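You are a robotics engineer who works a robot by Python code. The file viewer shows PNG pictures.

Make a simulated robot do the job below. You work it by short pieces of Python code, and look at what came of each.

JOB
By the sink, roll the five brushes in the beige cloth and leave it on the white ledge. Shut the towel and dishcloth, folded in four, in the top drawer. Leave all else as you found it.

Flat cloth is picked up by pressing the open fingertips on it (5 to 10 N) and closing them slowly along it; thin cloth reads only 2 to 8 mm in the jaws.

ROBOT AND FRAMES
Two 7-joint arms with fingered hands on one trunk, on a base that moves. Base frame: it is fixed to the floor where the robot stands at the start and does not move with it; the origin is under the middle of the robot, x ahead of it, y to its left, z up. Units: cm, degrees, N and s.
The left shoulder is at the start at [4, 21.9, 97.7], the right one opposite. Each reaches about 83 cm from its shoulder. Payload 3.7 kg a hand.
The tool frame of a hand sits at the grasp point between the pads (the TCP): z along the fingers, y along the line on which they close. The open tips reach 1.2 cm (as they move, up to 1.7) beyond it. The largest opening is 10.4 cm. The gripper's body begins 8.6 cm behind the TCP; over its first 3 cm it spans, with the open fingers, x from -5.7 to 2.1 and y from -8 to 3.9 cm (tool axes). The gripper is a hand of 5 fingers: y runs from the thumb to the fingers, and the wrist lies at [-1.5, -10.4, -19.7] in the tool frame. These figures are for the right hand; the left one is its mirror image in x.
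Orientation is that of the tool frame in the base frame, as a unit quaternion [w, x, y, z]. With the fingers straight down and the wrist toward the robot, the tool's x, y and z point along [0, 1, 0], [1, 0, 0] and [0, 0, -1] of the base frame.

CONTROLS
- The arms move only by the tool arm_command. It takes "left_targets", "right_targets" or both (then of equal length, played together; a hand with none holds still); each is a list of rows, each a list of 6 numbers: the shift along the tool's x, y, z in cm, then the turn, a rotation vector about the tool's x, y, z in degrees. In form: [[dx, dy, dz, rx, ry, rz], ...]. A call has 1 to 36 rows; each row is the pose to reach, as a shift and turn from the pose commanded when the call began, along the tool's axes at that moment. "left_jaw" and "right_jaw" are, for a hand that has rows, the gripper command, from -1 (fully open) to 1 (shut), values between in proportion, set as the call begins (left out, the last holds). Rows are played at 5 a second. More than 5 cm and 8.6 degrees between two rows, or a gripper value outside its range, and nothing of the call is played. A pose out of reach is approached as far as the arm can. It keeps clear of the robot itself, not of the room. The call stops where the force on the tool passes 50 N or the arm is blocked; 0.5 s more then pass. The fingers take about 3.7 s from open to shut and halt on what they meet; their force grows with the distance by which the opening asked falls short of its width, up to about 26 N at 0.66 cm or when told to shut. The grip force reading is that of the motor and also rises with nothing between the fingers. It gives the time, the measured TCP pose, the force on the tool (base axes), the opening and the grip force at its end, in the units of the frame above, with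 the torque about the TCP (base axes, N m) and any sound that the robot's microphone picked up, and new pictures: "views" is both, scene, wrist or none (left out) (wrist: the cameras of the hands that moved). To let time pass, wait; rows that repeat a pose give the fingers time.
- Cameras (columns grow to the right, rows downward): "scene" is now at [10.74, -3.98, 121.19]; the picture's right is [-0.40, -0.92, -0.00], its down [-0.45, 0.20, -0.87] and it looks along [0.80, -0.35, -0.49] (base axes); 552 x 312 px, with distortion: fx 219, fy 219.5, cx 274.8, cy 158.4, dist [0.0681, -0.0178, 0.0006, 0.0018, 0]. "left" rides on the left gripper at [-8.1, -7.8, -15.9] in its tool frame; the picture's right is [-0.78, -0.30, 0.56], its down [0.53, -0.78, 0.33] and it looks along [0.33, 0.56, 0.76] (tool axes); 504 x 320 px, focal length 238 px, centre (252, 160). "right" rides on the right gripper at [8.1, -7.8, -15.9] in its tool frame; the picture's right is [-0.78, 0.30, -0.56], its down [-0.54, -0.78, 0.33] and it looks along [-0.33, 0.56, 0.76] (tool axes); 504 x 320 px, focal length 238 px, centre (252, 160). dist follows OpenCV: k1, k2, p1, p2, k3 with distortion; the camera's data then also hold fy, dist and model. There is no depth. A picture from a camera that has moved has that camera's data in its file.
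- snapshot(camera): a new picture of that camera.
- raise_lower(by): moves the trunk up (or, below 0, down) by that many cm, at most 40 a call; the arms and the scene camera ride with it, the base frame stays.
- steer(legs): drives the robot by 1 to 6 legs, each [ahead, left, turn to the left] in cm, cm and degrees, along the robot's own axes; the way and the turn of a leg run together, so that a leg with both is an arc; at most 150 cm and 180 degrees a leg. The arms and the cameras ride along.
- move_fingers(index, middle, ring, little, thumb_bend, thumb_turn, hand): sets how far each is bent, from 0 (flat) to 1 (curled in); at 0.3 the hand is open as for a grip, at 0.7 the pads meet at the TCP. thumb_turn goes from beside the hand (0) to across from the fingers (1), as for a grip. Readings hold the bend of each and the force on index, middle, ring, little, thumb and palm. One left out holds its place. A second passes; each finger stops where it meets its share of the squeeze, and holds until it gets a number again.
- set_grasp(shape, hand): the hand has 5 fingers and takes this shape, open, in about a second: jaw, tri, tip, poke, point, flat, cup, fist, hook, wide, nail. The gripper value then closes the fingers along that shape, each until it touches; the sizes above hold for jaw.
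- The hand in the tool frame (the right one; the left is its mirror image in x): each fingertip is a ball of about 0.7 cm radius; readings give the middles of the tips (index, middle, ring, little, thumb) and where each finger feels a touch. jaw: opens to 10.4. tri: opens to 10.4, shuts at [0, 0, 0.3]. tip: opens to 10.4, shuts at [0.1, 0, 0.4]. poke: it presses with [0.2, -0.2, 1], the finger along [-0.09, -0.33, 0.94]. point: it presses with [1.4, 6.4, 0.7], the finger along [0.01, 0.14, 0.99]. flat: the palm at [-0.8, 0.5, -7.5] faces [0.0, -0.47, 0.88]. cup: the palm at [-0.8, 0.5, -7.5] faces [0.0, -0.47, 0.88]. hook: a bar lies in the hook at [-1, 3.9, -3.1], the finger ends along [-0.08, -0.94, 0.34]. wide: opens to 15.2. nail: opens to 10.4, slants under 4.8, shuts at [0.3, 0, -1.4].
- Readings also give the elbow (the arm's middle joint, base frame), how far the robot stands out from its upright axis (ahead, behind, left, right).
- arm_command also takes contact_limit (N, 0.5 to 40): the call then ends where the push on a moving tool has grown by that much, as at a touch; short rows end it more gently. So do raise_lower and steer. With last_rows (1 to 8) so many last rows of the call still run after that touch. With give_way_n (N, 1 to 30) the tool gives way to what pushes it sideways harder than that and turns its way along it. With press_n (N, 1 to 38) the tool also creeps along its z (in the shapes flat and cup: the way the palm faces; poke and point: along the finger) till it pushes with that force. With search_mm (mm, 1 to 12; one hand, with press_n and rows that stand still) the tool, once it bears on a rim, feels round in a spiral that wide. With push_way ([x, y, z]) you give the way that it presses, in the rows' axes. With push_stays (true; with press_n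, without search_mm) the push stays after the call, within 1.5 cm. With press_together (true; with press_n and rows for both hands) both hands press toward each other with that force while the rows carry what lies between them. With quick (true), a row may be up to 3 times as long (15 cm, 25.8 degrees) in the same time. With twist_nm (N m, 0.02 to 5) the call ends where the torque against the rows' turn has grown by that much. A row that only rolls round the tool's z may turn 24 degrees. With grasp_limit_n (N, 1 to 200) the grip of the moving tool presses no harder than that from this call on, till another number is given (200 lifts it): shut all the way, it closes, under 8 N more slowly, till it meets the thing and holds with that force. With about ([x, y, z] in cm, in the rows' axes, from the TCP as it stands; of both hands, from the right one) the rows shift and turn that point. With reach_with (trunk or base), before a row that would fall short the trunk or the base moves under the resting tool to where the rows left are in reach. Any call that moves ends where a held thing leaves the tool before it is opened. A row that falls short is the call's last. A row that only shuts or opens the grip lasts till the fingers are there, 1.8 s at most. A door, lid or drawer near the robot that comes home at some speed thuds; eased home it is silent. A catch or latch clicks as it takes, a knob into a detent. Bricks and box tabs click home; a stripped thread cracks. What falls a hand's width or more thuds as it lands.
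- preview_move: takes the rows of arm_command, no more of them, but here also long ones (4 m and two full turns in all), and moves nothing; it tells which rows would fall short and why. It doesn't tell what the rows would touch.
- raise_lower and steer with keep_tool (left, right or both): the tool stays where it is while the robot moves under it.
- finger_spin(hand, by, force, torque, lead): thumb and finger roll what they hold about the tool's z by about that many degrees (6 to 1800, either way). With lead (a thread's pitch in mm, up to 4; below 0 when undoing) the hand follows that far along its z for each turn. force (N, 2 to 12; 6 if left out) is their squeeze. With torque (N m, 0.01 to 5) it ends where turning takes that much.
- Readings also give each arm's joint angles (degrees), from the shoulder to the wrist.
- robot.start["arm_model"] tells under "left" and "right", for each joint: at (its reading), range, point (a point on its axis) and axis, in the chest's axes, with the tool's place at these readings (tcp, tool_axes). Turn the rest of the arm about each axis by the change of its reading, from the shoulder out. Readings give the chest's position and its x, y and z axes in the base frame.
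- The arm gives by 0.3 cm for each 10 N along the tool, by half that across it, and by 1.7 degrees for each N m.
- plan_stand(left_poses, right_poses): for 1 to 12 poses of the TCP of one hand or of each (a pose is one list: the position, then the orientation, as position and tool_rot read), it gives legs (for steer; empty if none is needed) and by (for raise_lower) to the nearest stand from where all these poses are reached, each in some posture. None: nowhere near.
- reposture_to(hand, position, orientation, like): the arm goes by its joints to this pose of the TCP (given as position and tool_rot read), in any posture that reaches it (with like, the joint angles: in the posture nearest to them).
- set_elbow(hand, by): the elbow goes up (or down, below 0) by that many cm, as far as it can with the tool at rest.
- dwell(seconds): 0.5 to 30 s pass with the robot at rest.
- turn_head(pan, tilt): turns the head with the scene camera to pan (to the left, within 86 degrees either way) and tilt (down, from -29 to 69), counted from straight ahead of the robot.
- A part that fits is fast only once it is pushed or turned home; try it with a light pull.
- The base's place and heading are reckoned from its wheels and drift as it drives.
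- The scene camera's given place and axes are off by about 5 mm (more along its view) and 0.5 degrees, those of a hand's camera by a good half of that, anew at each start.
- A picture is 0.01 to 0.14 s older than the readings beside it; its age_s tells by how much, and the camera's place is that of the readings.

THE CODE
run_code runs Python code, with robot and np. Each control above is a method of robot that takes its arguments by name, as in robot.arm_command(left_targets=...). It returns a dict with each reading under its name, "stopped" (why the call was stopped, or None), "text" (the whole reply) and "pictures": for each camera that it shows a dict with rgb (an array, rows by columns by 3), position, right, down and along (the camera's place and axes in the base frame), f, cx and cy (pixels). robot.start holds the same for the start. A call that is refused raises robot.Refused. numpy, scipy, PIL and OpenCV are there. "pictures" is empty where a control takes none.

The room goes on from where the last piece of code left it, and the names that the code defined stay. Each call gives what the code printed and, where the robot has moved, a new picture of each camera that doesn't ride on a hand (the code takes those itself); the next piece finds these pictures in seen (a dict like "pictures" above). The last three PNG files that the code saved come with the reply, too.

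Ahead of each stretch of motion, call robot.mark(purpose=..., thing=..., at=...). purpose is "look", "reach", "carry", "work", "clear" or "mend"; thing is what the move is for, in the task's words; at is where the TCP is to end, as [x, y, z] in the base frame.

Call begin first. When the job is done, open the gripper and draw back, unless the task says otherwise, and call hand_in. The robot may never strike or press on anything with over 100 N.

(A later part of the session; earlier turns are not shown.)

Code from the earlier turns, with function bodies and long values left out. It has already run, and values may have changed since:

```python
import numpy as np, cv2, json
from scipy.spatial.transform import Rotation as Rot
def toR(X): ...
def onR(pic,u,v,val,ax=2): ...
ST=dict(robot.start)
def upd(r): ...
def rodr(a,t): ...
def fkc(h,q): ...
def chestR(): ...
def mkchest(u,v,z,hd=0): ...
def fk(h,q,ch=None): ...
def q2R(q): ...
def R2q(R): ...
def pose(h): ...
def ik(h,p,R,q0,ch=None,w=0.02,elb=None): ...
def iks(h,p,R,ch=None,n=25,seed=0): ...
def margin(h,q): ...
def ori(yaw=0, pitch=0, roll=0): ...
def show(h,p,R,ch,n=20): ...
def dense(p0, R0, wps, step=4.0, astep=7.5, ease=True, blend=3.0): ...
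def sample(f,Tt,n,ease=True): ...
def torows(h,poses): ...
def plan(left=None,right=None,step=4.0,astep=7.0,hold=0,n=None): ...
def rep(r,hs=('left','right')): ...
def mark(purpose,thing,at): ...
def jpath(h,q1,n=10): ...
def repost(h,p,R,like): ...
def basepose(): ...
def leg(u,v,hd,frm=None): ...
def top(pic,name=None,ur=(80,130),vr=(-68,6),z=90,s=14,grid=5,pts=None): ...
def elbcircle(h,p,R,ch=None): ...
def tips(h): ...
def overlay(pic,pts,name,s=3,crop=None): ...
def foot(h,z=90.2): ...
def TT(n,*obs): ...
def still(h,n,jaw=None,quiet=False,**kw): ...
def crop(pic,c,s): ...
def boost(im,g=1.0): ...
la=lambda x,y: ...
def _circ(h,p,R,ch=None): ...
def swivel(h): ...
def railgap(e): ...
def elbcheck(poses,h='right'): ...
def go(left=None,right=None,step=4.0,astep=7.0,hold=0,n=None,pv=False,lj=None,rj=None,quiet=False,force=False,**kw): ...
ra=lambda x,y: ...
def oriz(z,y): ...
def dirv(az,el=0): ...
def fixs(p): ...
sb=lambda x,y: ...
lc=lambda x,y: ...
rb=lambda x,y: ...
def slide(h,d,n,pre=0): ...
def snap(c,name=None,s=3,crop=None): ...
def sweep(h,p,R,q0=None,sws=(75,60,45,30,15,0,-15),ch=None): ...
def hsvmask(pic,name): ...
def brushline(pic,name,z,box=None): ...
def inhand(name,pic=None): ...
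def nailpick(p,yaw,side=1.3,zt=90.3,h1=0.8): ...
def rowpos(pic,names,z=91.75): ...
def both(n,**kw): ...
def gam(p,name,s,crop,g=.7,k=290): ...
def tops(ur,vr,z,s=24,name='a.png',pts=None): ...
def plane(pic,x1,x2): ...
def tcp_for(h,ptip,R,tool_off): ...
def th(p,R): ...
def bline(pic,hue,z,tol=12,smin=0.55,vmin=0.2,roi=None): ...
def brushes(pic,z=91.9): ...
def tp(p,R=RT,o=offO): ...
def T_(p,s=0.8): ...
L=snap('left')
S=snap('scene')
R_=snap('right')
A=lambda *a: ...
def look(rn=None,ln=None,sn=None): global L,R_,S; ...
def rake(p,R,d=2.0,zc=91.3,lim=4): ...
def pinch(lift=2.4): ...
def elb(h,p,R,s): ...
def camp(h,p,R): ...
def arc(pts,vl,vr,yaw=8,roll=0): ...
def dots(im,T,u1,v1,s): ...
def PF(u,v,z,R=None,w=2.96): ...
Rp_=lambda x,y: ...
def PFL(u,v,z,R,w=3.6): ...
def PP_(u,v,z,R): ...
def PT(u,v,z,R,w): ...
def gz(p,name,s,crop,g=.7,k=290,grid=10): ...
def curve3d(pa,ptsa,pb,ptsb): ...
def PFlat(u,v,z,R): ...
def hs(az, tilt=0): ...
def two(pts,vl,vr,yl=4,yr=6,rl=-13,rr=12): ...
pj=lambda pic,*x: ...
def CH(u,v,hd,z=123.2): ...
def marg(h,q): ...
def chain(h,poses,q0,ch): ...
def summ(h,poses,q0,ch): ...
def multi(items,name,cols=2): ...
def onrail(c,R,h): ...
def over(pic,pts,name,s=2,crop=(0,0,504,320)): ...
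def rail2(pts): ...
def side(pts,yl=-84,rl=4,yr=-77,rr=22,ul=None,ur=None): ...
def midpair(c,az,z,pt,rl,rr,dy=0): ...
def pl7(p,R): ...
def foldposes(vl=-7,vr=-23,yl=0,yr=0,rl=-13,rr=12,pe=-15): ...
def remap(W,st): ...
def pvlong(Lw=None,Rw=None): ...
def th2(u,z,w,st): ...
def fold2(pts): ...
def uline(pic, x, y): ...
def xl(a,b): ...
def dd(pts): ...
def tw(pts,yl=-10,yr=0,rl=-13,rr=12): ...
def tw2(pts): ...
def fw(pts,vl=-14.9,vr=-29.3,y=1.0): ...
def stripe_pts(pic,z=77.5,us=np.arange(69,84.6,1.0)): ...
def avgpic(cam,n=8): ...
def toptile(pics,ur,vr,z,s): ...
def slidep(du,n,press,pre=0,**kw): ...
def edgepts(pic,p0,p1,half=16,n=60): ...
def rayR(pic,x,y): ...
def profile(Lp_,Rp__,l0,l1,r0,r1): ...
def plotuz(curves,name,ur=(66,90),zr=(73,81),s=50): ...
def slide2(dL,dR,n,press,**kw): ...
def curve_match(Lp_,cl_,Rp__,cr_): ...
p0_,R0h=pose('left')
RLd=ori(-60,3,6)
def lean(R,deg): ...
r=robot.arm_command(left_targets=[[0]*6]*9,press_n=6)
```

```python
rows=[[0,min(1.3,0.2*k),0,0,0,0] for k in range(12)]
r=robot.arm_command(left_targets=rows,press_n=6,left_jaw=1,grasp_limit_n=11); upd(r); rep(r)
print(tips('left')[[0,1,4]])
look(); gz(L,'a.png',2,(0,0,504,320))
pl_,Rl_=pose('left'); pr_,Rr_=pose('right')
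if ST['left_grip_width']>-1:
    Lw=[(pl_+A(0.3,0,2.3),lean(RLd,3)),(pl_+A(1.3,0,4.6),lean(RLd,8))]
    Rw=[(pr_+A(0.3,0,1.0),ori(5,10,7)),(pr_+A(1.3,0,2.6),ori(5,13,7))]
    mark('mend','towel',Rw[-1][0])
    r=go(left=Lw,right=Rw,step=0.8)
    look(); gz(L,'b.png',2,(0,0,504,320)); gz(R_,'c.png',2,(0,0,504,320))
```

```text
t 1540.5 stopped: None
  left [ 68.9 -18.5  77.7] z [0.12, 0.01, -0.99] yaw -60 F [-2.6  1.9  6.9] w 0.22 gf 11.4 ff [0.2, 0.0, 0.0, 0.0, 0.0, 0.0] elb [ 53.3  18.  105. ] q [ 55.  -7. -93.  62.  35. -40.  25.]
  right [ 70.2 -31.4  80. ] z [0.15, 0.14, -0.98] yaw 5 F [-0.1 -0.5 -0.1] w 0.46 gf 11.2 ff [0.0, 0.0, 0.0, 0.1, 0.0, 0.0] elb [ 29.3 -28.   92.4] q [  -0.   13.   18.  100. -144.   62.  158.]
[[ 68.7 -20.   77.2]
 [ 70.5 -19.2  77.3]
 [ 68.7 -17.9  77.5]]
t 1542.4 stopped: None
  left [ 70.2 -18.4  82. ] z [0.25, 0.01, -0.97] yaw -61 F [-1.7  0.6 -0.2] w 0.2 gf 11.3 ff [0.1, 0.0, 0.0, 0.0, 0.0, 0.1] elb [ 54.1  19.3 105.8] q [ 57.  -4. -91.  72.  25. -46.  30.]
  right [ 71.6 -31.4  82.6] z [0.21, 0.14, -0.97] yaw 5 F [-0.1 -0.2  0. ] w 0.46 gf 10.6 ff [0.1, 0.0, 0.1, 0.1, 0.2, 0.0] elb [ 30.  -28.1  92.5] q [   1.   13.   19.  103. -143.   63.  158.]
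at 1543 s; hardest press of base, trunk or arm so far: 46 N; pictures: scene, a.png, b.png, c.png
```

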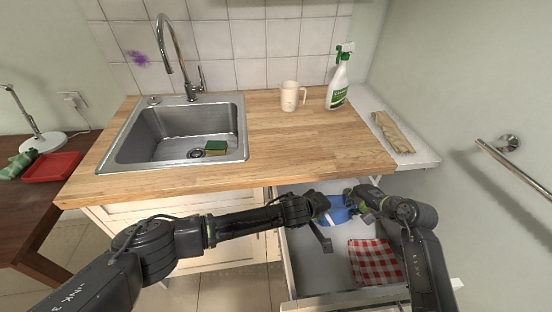

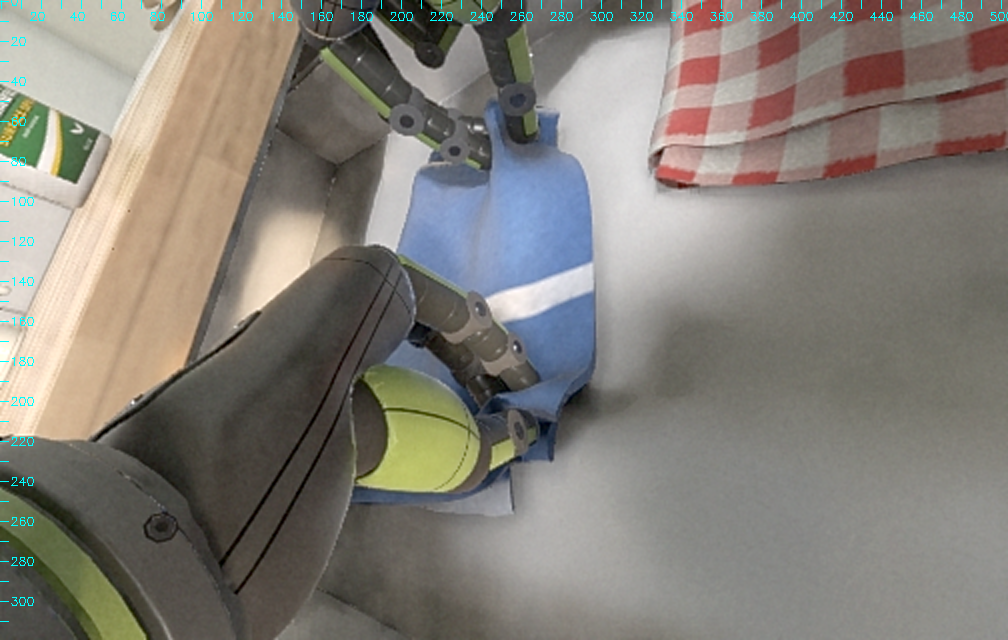

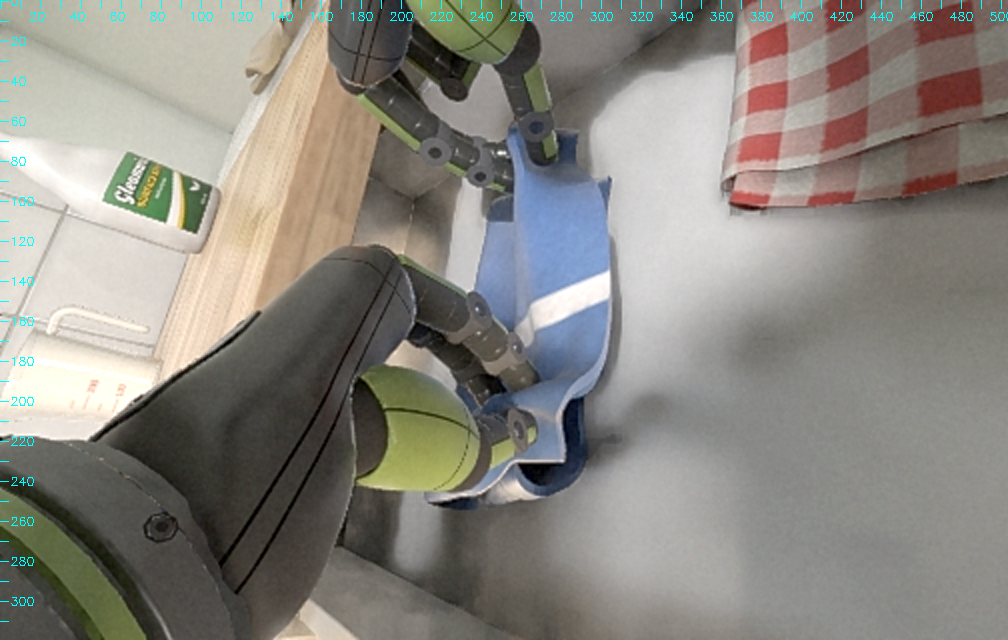

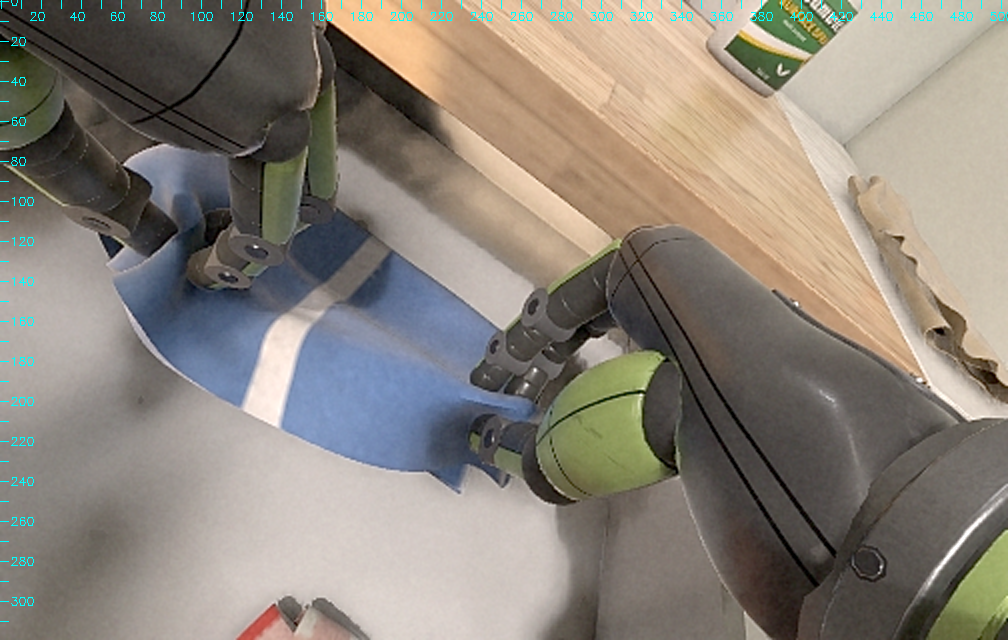

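```python
Lf_=avgpic('left',5); Rf_=avgpic('right',5)
gz(Lf_,'a.png',10,(200,160,320,270),g=0.45); gz(Rf_,'b.png',8,(30,60,160,200),g=0.5); gz(S,'c.png',8,(275,175,385,250))
print(toR(np.array(Lf_['position'])), tips('left')[[0,1,4]])
for p in [(292,200),(291,232),(275,247),(260,248),(248,238),(215,250),(282,230),(304,90)]:
    print(p,[np.round(onR(Lf_,*p,z_),1).tolist() for z_ in (76.4,78.5,81)])
```

```text
[ 55.5 -15.8  94.7] [[ 70.1 -20.   81.6]
 [ 71.7 -19.1  81.9]
 [ 70.1 -17.9  81.8]]
(292, 200) [[71.1, -19.9, 76.4], [69.3, -19.4, 78.5], [67.2, -18.9, 81.0]]
(291, 232) [[71.0, -16.8, 76.4], [69.2, -16.7, 78.5], [67.1, -16.6, 81.0]]
(275, 247) [[72.9, -15.3, 76.4], [70.9, -15.3, 78.5], [68.5, -15.4, 81.0]]
(260, 248) [[75.0, -14.9, 76.4], [72.8, -15.0, 78.5], [70.1, -15.2, 81.0]]
(248, 238) [[77.2, -15.8, 76.4], [74.7, -15.8, 78.5], [71.7, -15.8, 81.0]]
(215, 250) [[83.5, -13.7, 76.4], [80.3, -14.0, 78.5], [76.5, -14.3, 81.0]]
(282, 230) [[72.1, -16.9, 76.4], [70.2, -16.8, 78.5], [68.0, -16.7, 81.0]]
(304, 90) [[70.6, -32.6, 76.4], [68.8, -30.7, 78.5], [66.8, -28.4, 81.0]]
at 1543 s; hardest press of base, trunk or arm so far: 46 N; pictures: a.png, b.png, c.png
```

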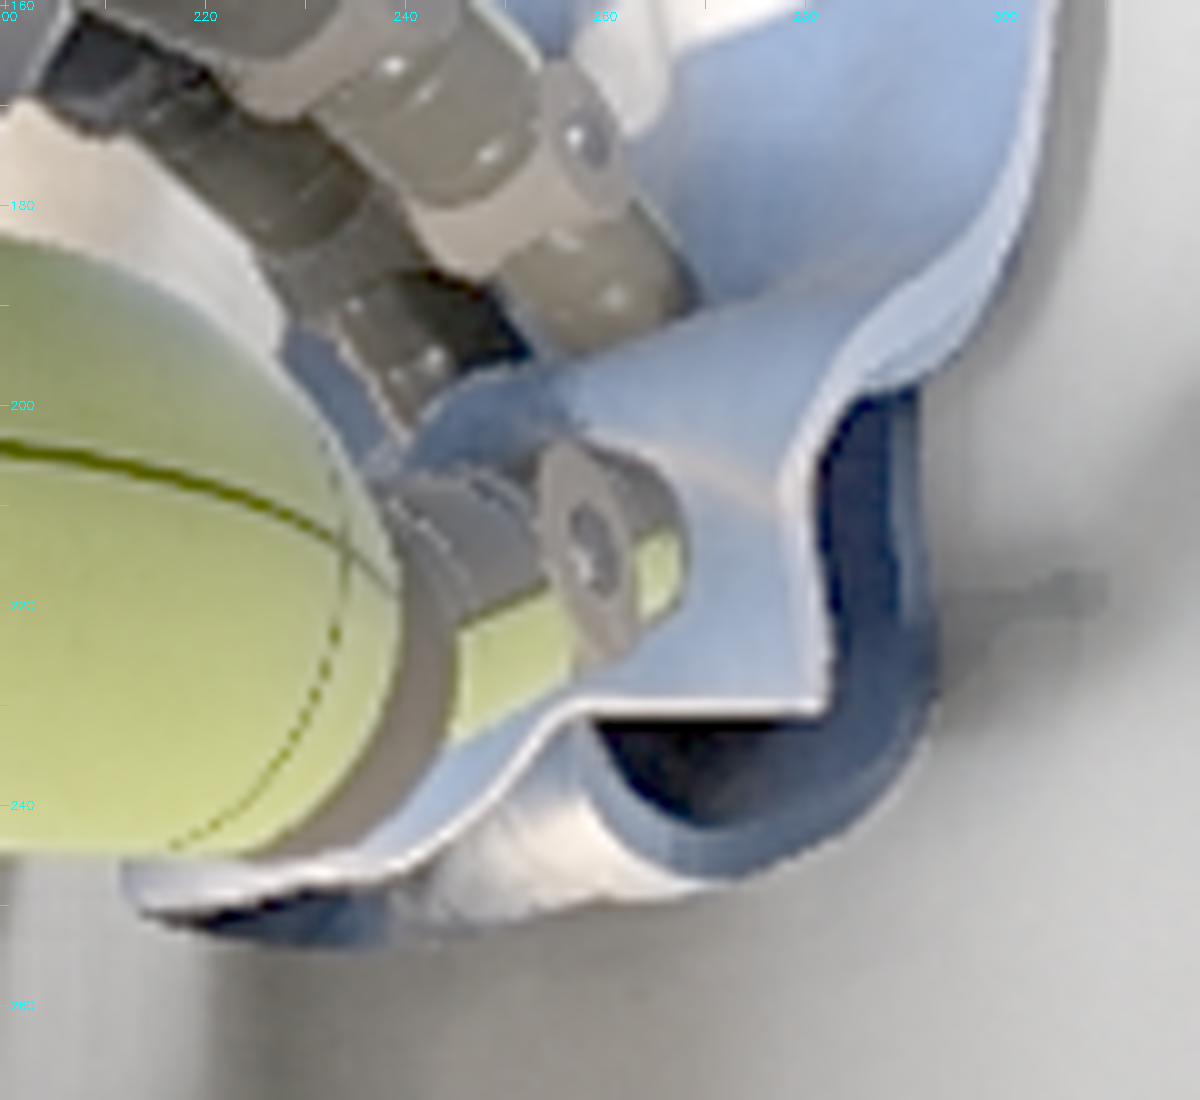

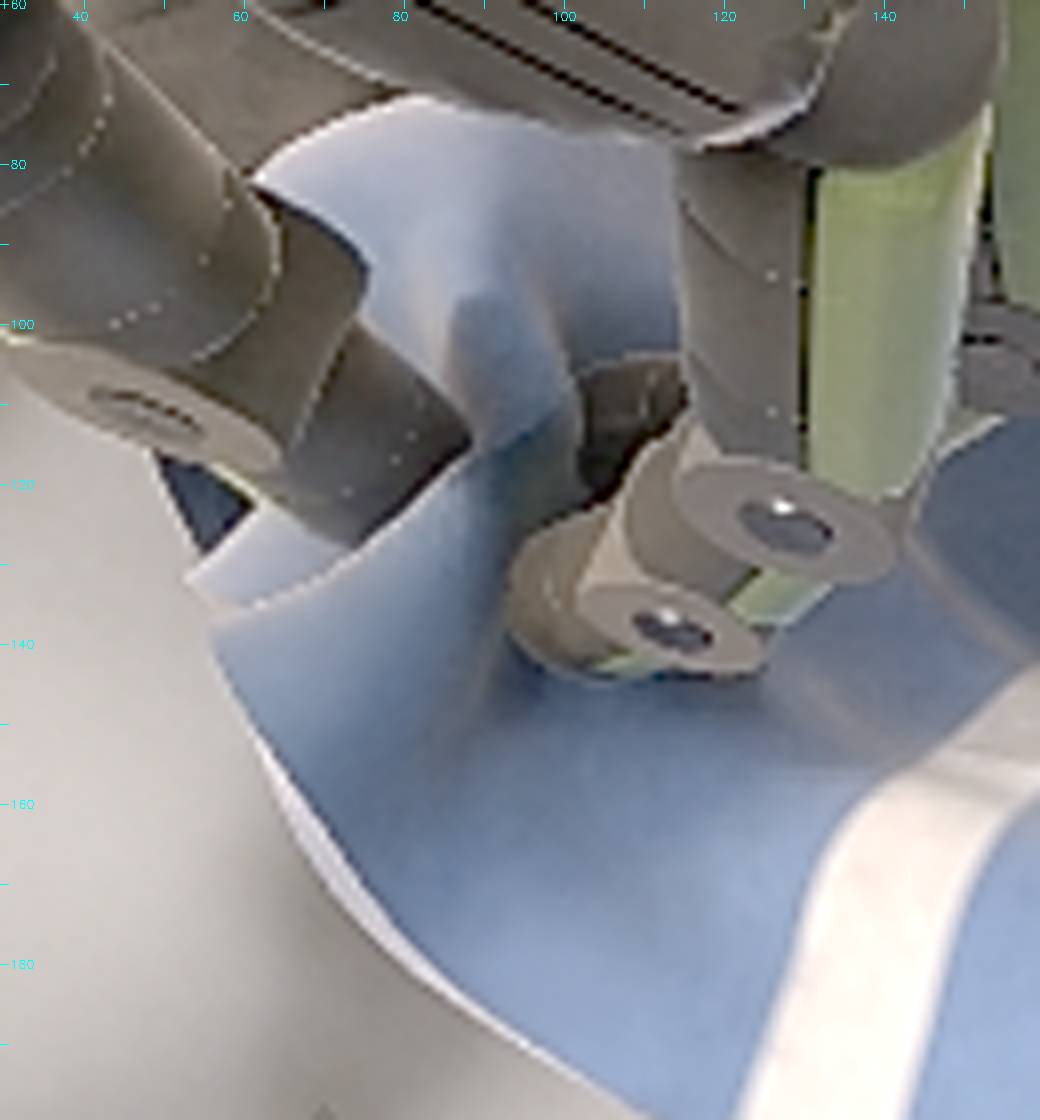

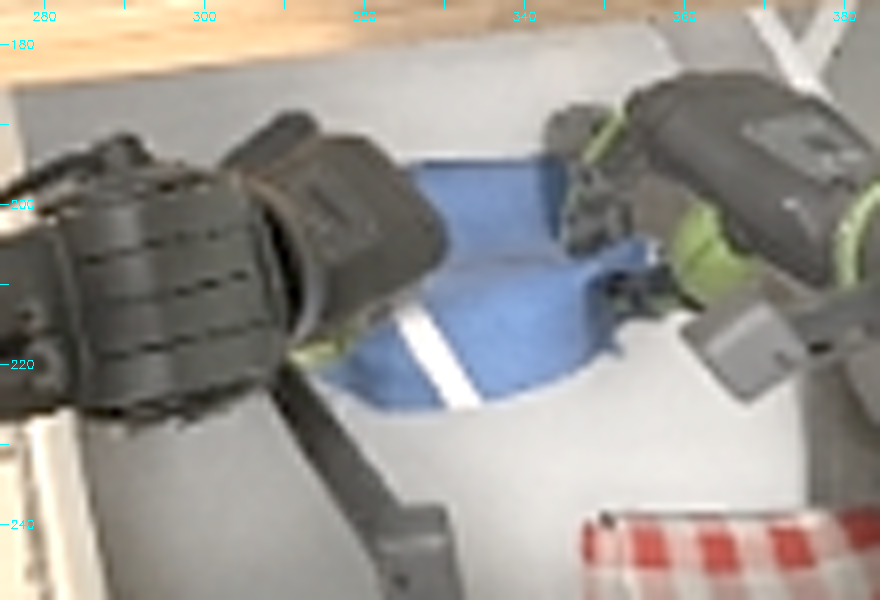

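```python
Lw=[(A(71.6,-18.4,85.6),lean(RLd,15)),(A(74,-18.4,88.0),lean(RLd,22))]
Rw=[(A(73.2,-31.4,84.2),ori(5,15,7)),(A(75.2,-31.4,85.5),ori(5,17,7))]
print(pvlong(Lw,Rw))
mark('mend','towel',Rw[-1][0])
r=go(left=Lw,right=Rw,step=0.9)
look(); gz(L,'a.png',2,(0,0,504,320)); gz(R_,'b.png',2,(0,0,504,320)); gz(S,'c.png',8,(275,175,385,250))
```

```text
every row is in reach
left fingertips at the last pose, as now bent (base frame): [[70.2, -30.9, 87.6], [71.8, -30.3, 88.3], [69.1, -27.5, 94.7], [69.8, -27.0, 95.6], [70.4, -28.8, 87.6]]
right fingertips at the last pose, as now bent (base frame): [[70.4, -41.5, 85.4], [70.6, -43.2, 85.3], [67.1, -45.5, 91.3], [66.8, -46.8, 91.6], [68.3, -42.3, 84.8]]
t 1545.0 stopped: None
  left [ 74.  -18.4  88. ] z [0.48, 0.01, -0.88] yaw -63 F [-2.   0.4 -0.5] w 0.2 gf 11.1 ff [0.1, 0.0, 0.0, 0.0, 0.0, 0.0] elb [ 55.1  20.  107.4] q [ 60.  -3. -91.  77.  11. -49.  35.]
  right [ 75.1 -31.4  85.5] z [0.28, 0.15, -0.95] yaw 5 F [-0.5 -0.3  0. ] w 0.46 gf 11.3 ff [0.0, 0.0, 0.0, 0.0, 0.1, 0.0] elb [ 32.7 -28.2  92.9] q [   6.   14.   19.  100. -143.   62.  158.]
at 1545 s; hardest press of base, trunk or arm so far: 46 N; pictures: scene, a.png, b.png, c.png
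```

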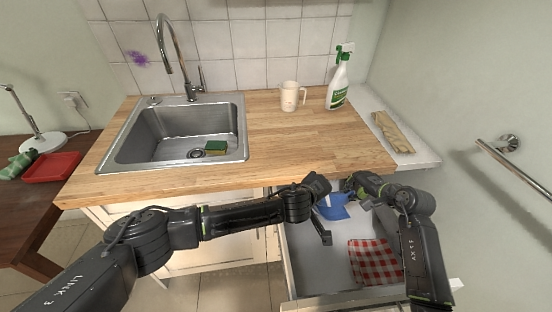

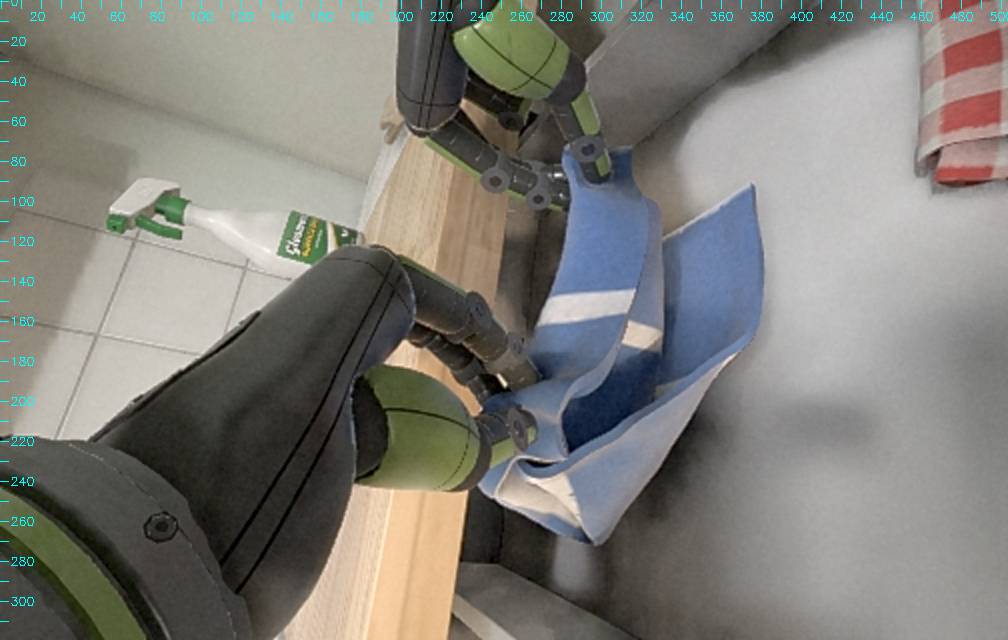

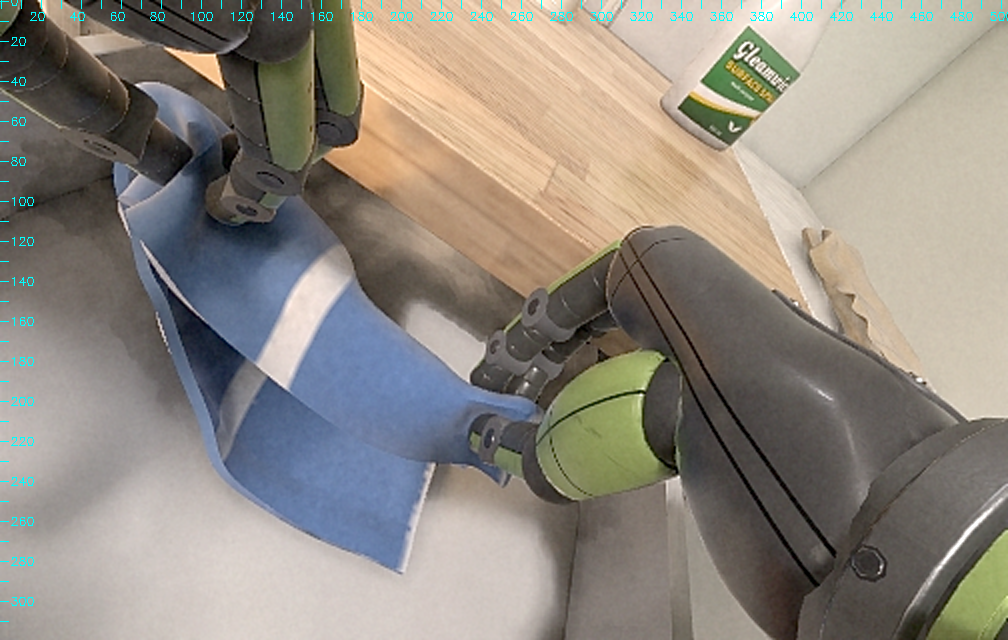

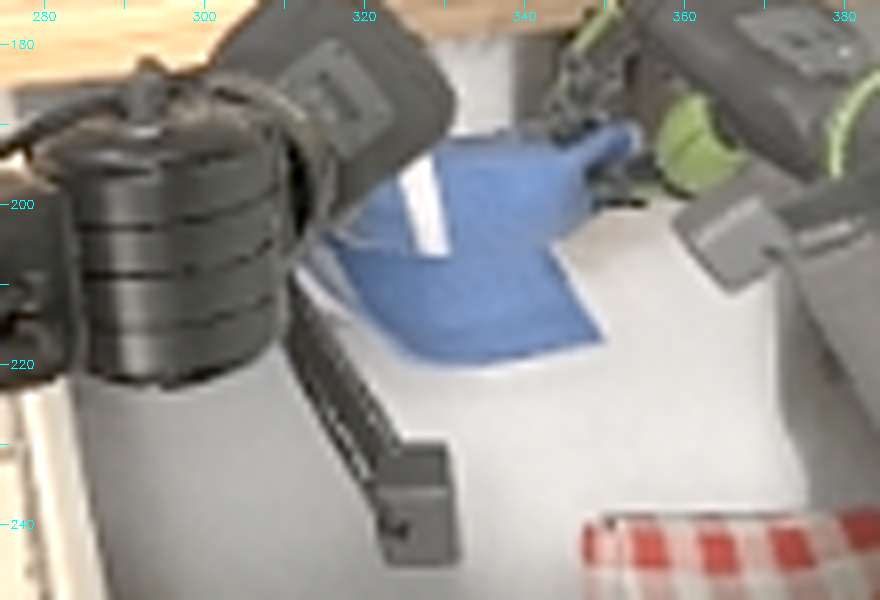

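```python
Lg_=avgpic('left',6); Rg_=avgpic('right',6)
gz(Lg_,'a.png',12,(228,185,328,280),g=0.7); gz(Rg_,'b.png',10,(45,30,150,150),g=0.5)
print(toR(np.array(Lg_['position'])), tips('left')[[0,1,4]], ST.get('left_touch'))
print(robot.snapshot(camera='left')['text'][:1500])
```

```text
[ 56.7 -15.8  96.7] [[ 74.  -20.   87.6]
 [ 75.5 -19.1  88.3]
 [ 73.9 -17.9  87.7]] [None, None, None, None, [-0.35, -1.58, 1.18]]
taken
at 1545 s; hardest press of base, trunk or arm so far: 46 N; pictures: a.png, b.png
```

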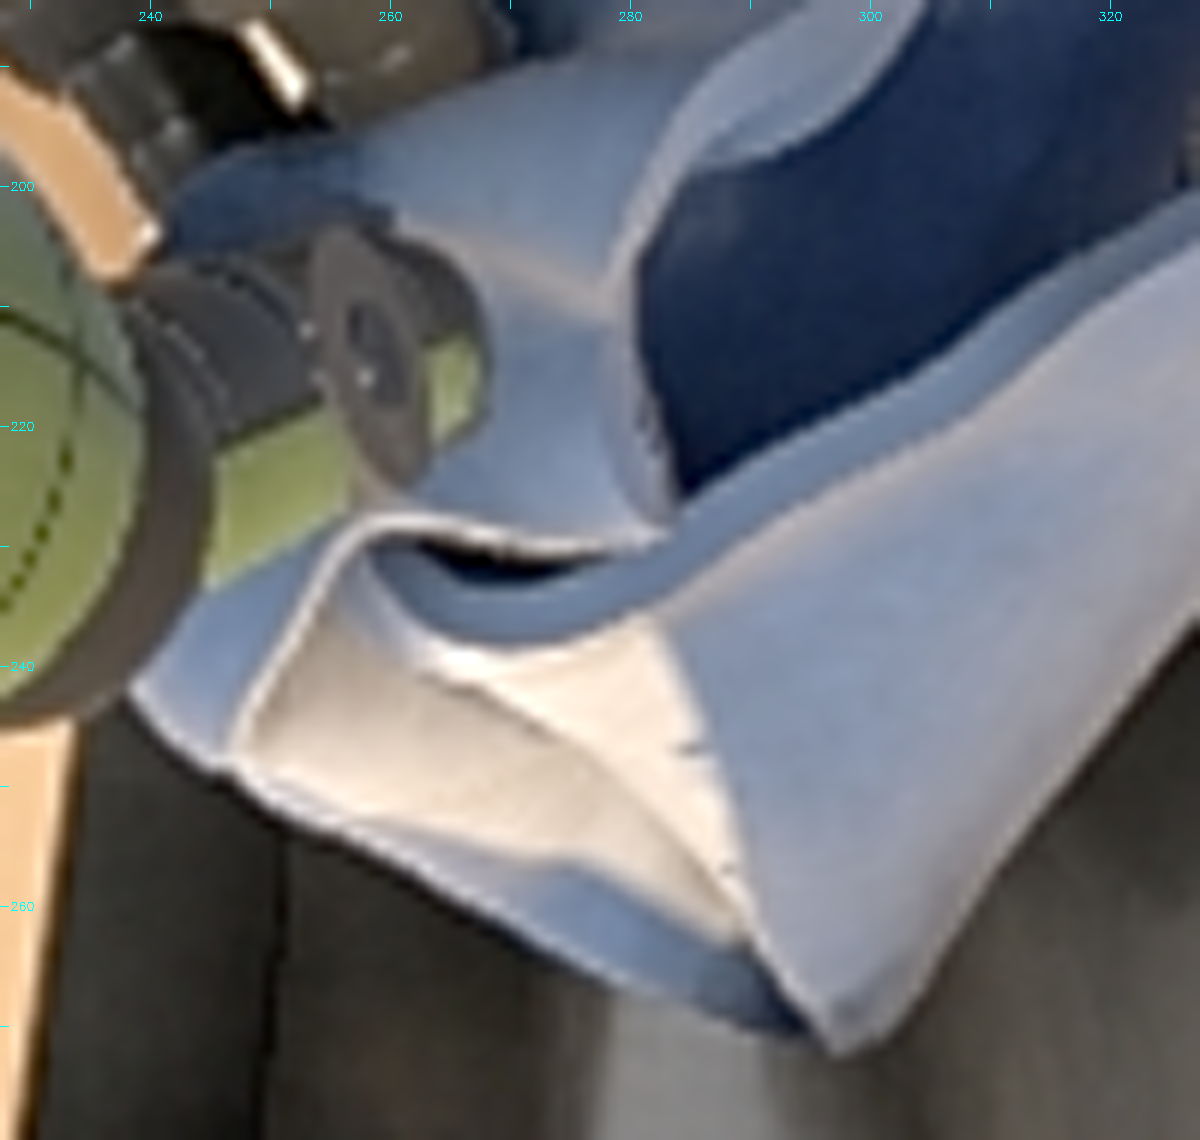

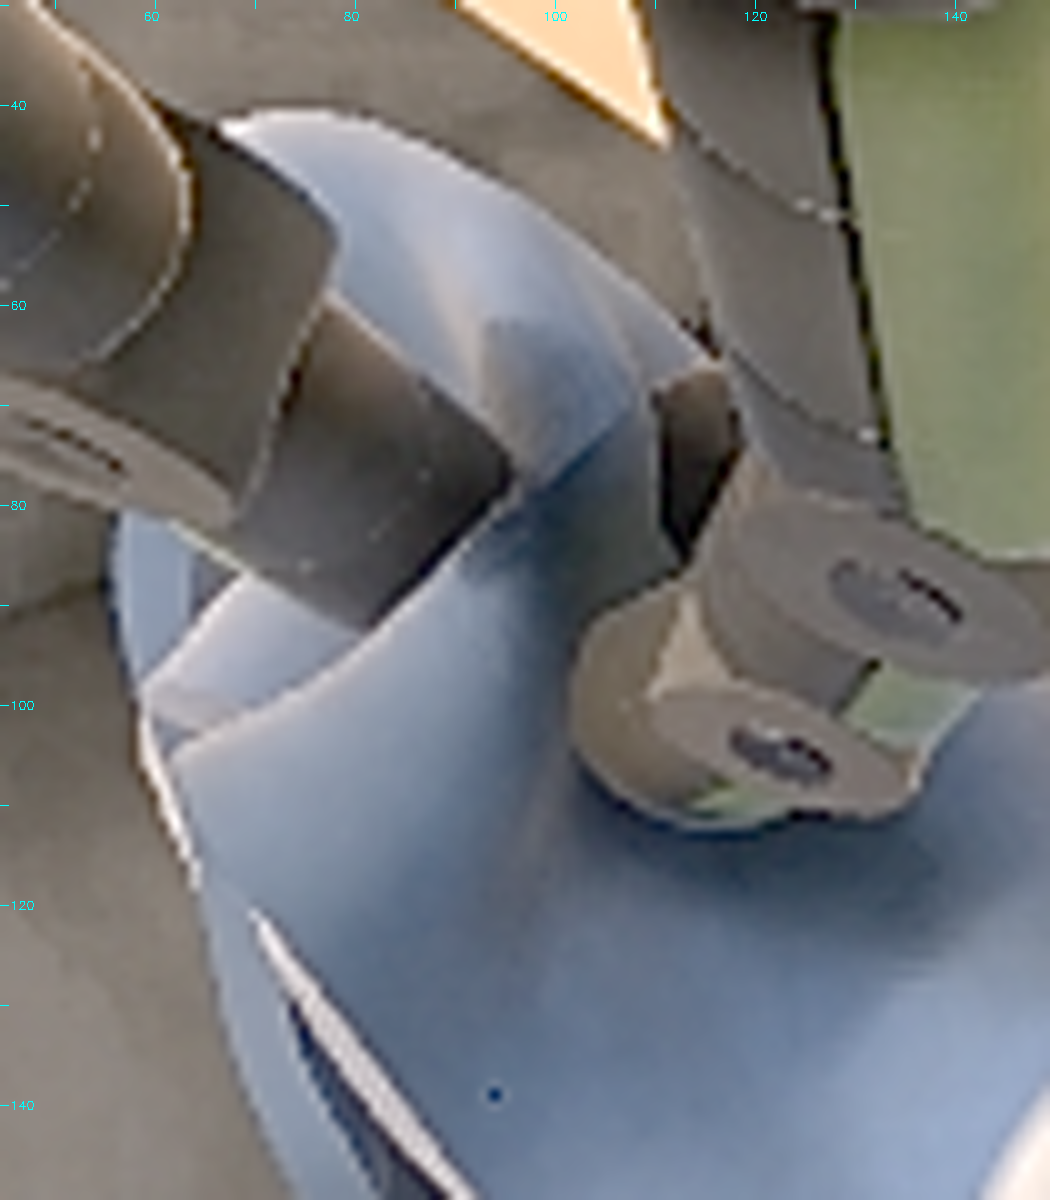

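```python
print(TT('low cornerR',(Lg_,376,92),(Rg_,200,287)))
Lw=[(A(73,-18.4,86),lean(RLd,17)),(A(71.8,-18.4,83),lean(RLd,11))]
Rw=[(A(75.9,-31.2,83.8),ori(5,20,7)),(A(76,-31,81.6),ori(5,22,7))]
print(pvlong(Lw,Rw))
mark('mend','towel',A(74.9,-30.7,78.7))
r=go(left=Lw,right=Rw,step=0.8,contact_limit=8)
look(); gz(L,'a.png',2,(0,0,504,320)); gz(R_,'b.png',2,(0,0,504,320)); gz(S,'c.png',8,(275,175,385,250))
```

```text
low cornerR [ 71.8 -32.8  76.1] [0.13, 0.13]
[ 71.8 -32.8  76.1]
every row is in reach
left fingertips at the last pose, as now bent (base frame): [[67.9, -30.5, 82.5], [69.6, -29.9, 82.9], [68.3, -27.4, 89.8], [69.1, -26.8, 90.6], [68.2, -28.5, 82.6]]
right fingertips at the last pose, as now bent (base frame): [[71.3, -41.2, 81.6], [71.6, -42.9, 81.5], [67.5, -45.2, 87.2], [67.2, -46.4, 87.5], [69.3, -42.0, 80.8]]
t 1548.0 stopped: None
  left [ 71.8 -18.3  82.9] z [0.3, 0.01, -0.95] yaw -61 F [-1.7  0.4  0.2] w 0.2 gf 11.1 ff [0.1, 0.1, 0.0, 0.0, 0.0, 0.0] elb [ 54.2  19.3 106.1] q [ 57.  -4. -91.  71.  22. -45.  30.]
  right [ 76.  -31.   81.5] z [0.36, 0.15, -0.92] yaw 5 F [-0.3 -0.3  0.8] w 0.44 gf 11.2 ff [0.0, 0.1, 0.0, 0.0, 0.1, 0.1] elb [ 31.6 -26.9  92.4] q [   4.   11.   18.   93. -137.   50.  148.]
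at 1548 s; hardest press of base, trunk or arm so far: 46 N; pictures: scene, a.png, b.png, c.png
```

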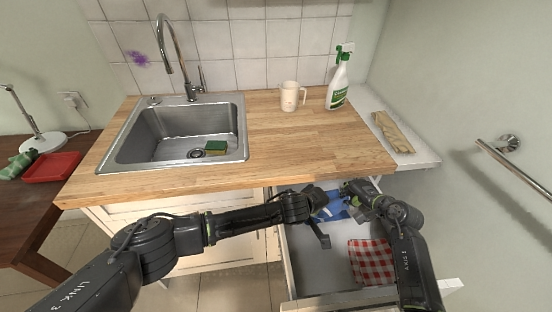

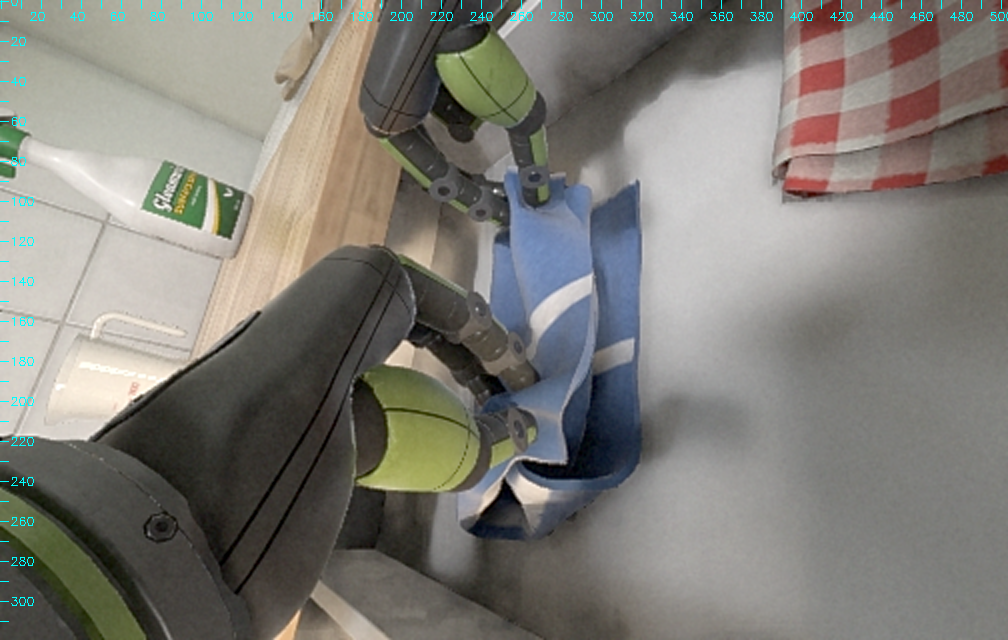

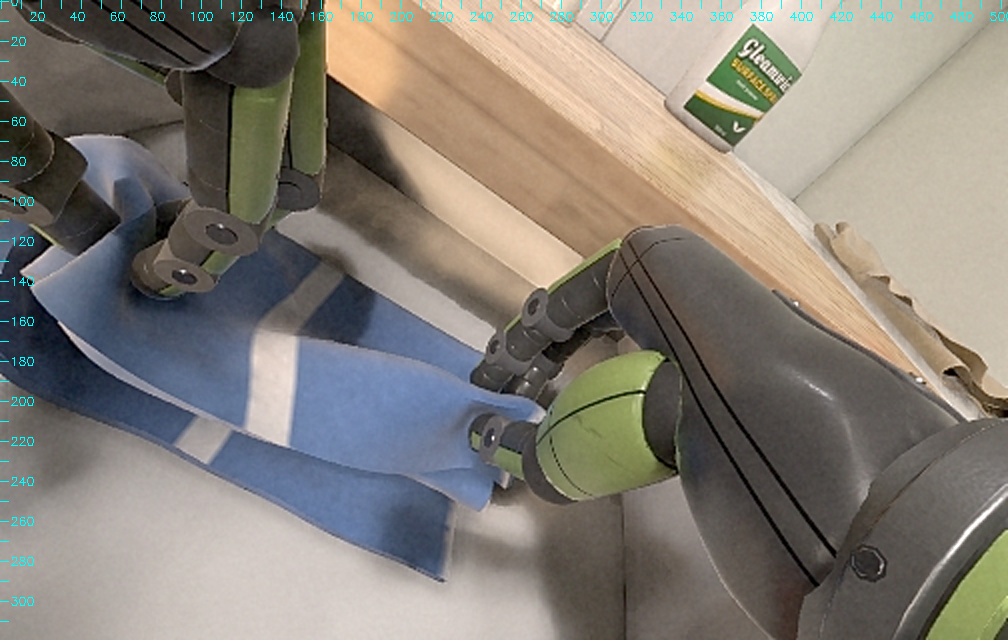

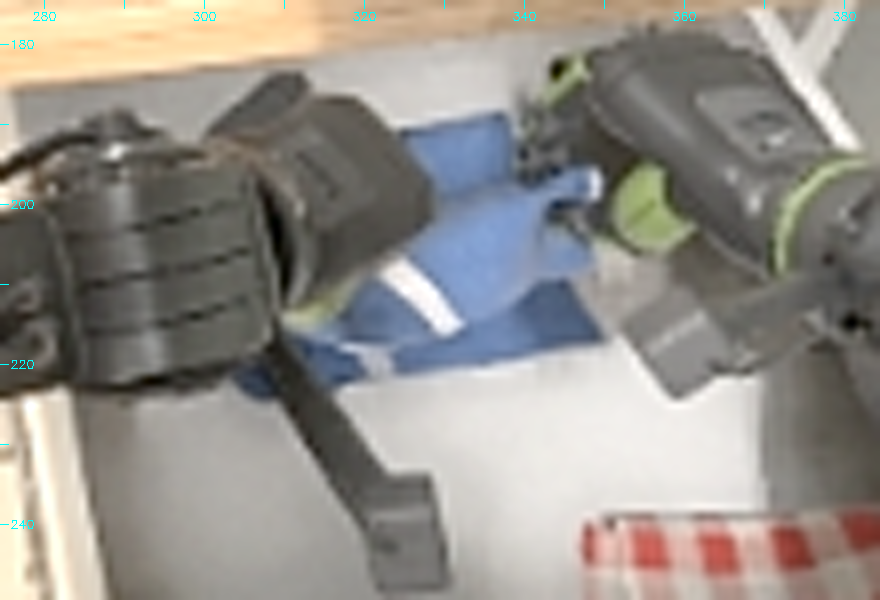

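```python
Lh_=avgpic('left',6); Rh_=avgpic('right',6); Sh_=avgpic('scene',4)
gz(Lh_,'a.png',11,(222,165,330,278),g=0.55); gz(Rh_,'b.png',5,(0,55,280,300),g=0.55)
print(TT('low cornerR',(Lh_,319,89),(Rh_,222,290),(Sh_,350,217)))
print(TT('low stripe',(Lh_,316,175),(Rh_,95,226)))
print(TT('top stripe',(Lh_,294,143),(Rh_,134,218),(Sh_,331,215.5)))
print(TT('fold',(Rh_,166,133),(Lh_,246,160)))
print(TT('foldR',(Lh_,248,116),(Sh_,338,188.7)))
print(TT('top cornerL',(Lh_,283,230),(Rh_,10,136)))
print(toR(np.array(Lh_['position'])), tips('left')[[0,1,4]])
for p in [(319,200),(318,230),(308,242),(280,240),(260,238),(256,230),(268,268),(235,266),(230,250)]:
    print(p,[np.round(onR(Lh_,*p,z_),1).tolist() for z_ in (76.4,78.5,81)])
```

```text
low cornerR [ 71.5 -32.1  76.5] [0.48, 0.68, 0.99]
[ 71.5 -32.1  76.5]
low stripe [ 71.4 -22.5  76.2] [0.24, 0.24]
[ 71.4 -22.5  76.2]
top stripe [ 71.4 -24.4  79.4] [0.5, 0.21, 0.62]
[ 71.4 -24.4  79.4]
fold [ 75.9 -23.   82.5] [0.7, 0.7]
[ 75.9 -23.   82.5]
foldR [ 81.9 -31.   78.6] [0.83, 0.83]
[ 81.9 -31.   78.6]
top cornerL [ 71.3 -16.6  80.5] [0.35, 0.35]
[ 71.3 -16.6  80.5]
[ 56.5 -15.8  94.8] [[ 71.7 -19.8  82.4]
 [ 73.3 -19.   82.8]
 [ 71.7 -17.8  82.5]]
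(319, 200) [[70.5, -19.9, 76.4], [68.9, -19.4, 78.5], [67.0, -18.9, 81.0]]
(318, 230) [[70.5, -17.2, 76.4], [68.9, -17.0, 78.5], [67.0, -16.8, 81.0]]
(308, 242) [[71.5, -16.0, 76.4], [69.8, -16.0, 78.5], [67.8, -16.0, 81.0]]
(280, 240) [[75.2, -15.9, 76.4], [73.1, -15.9, 78.5], [70.5, -15.9, 81.0]]
(260, 238) [[78.4, -15.8, 76.4], [75.9, -15.8, 78.5], [72.9, -15.8, 81.0]]
(256, 230) [[79.3, -16.7, 76.4], [76.7, -16.6, 78.5], [73.6, -16.4, 81.0]]
(268, 268) [[76.6, -13.0, 76.4], [74.3, -13.3, 78.5], [71.6, -13.7, 81.0]]
(235, 266) [[82.6, -12.2, 76.4], [79.6, -12.6, 78.5], [76.0, -13.1, 81.0]]
(230, 250) [[84.2, -13.8, 76.4], [81.0, -14.1, 78.5], [77.3, -14.3, 81.0]]
at 1548 s; hardest press of base, trunk or arm so far: 46 N; pictures: a.png, b.png
```

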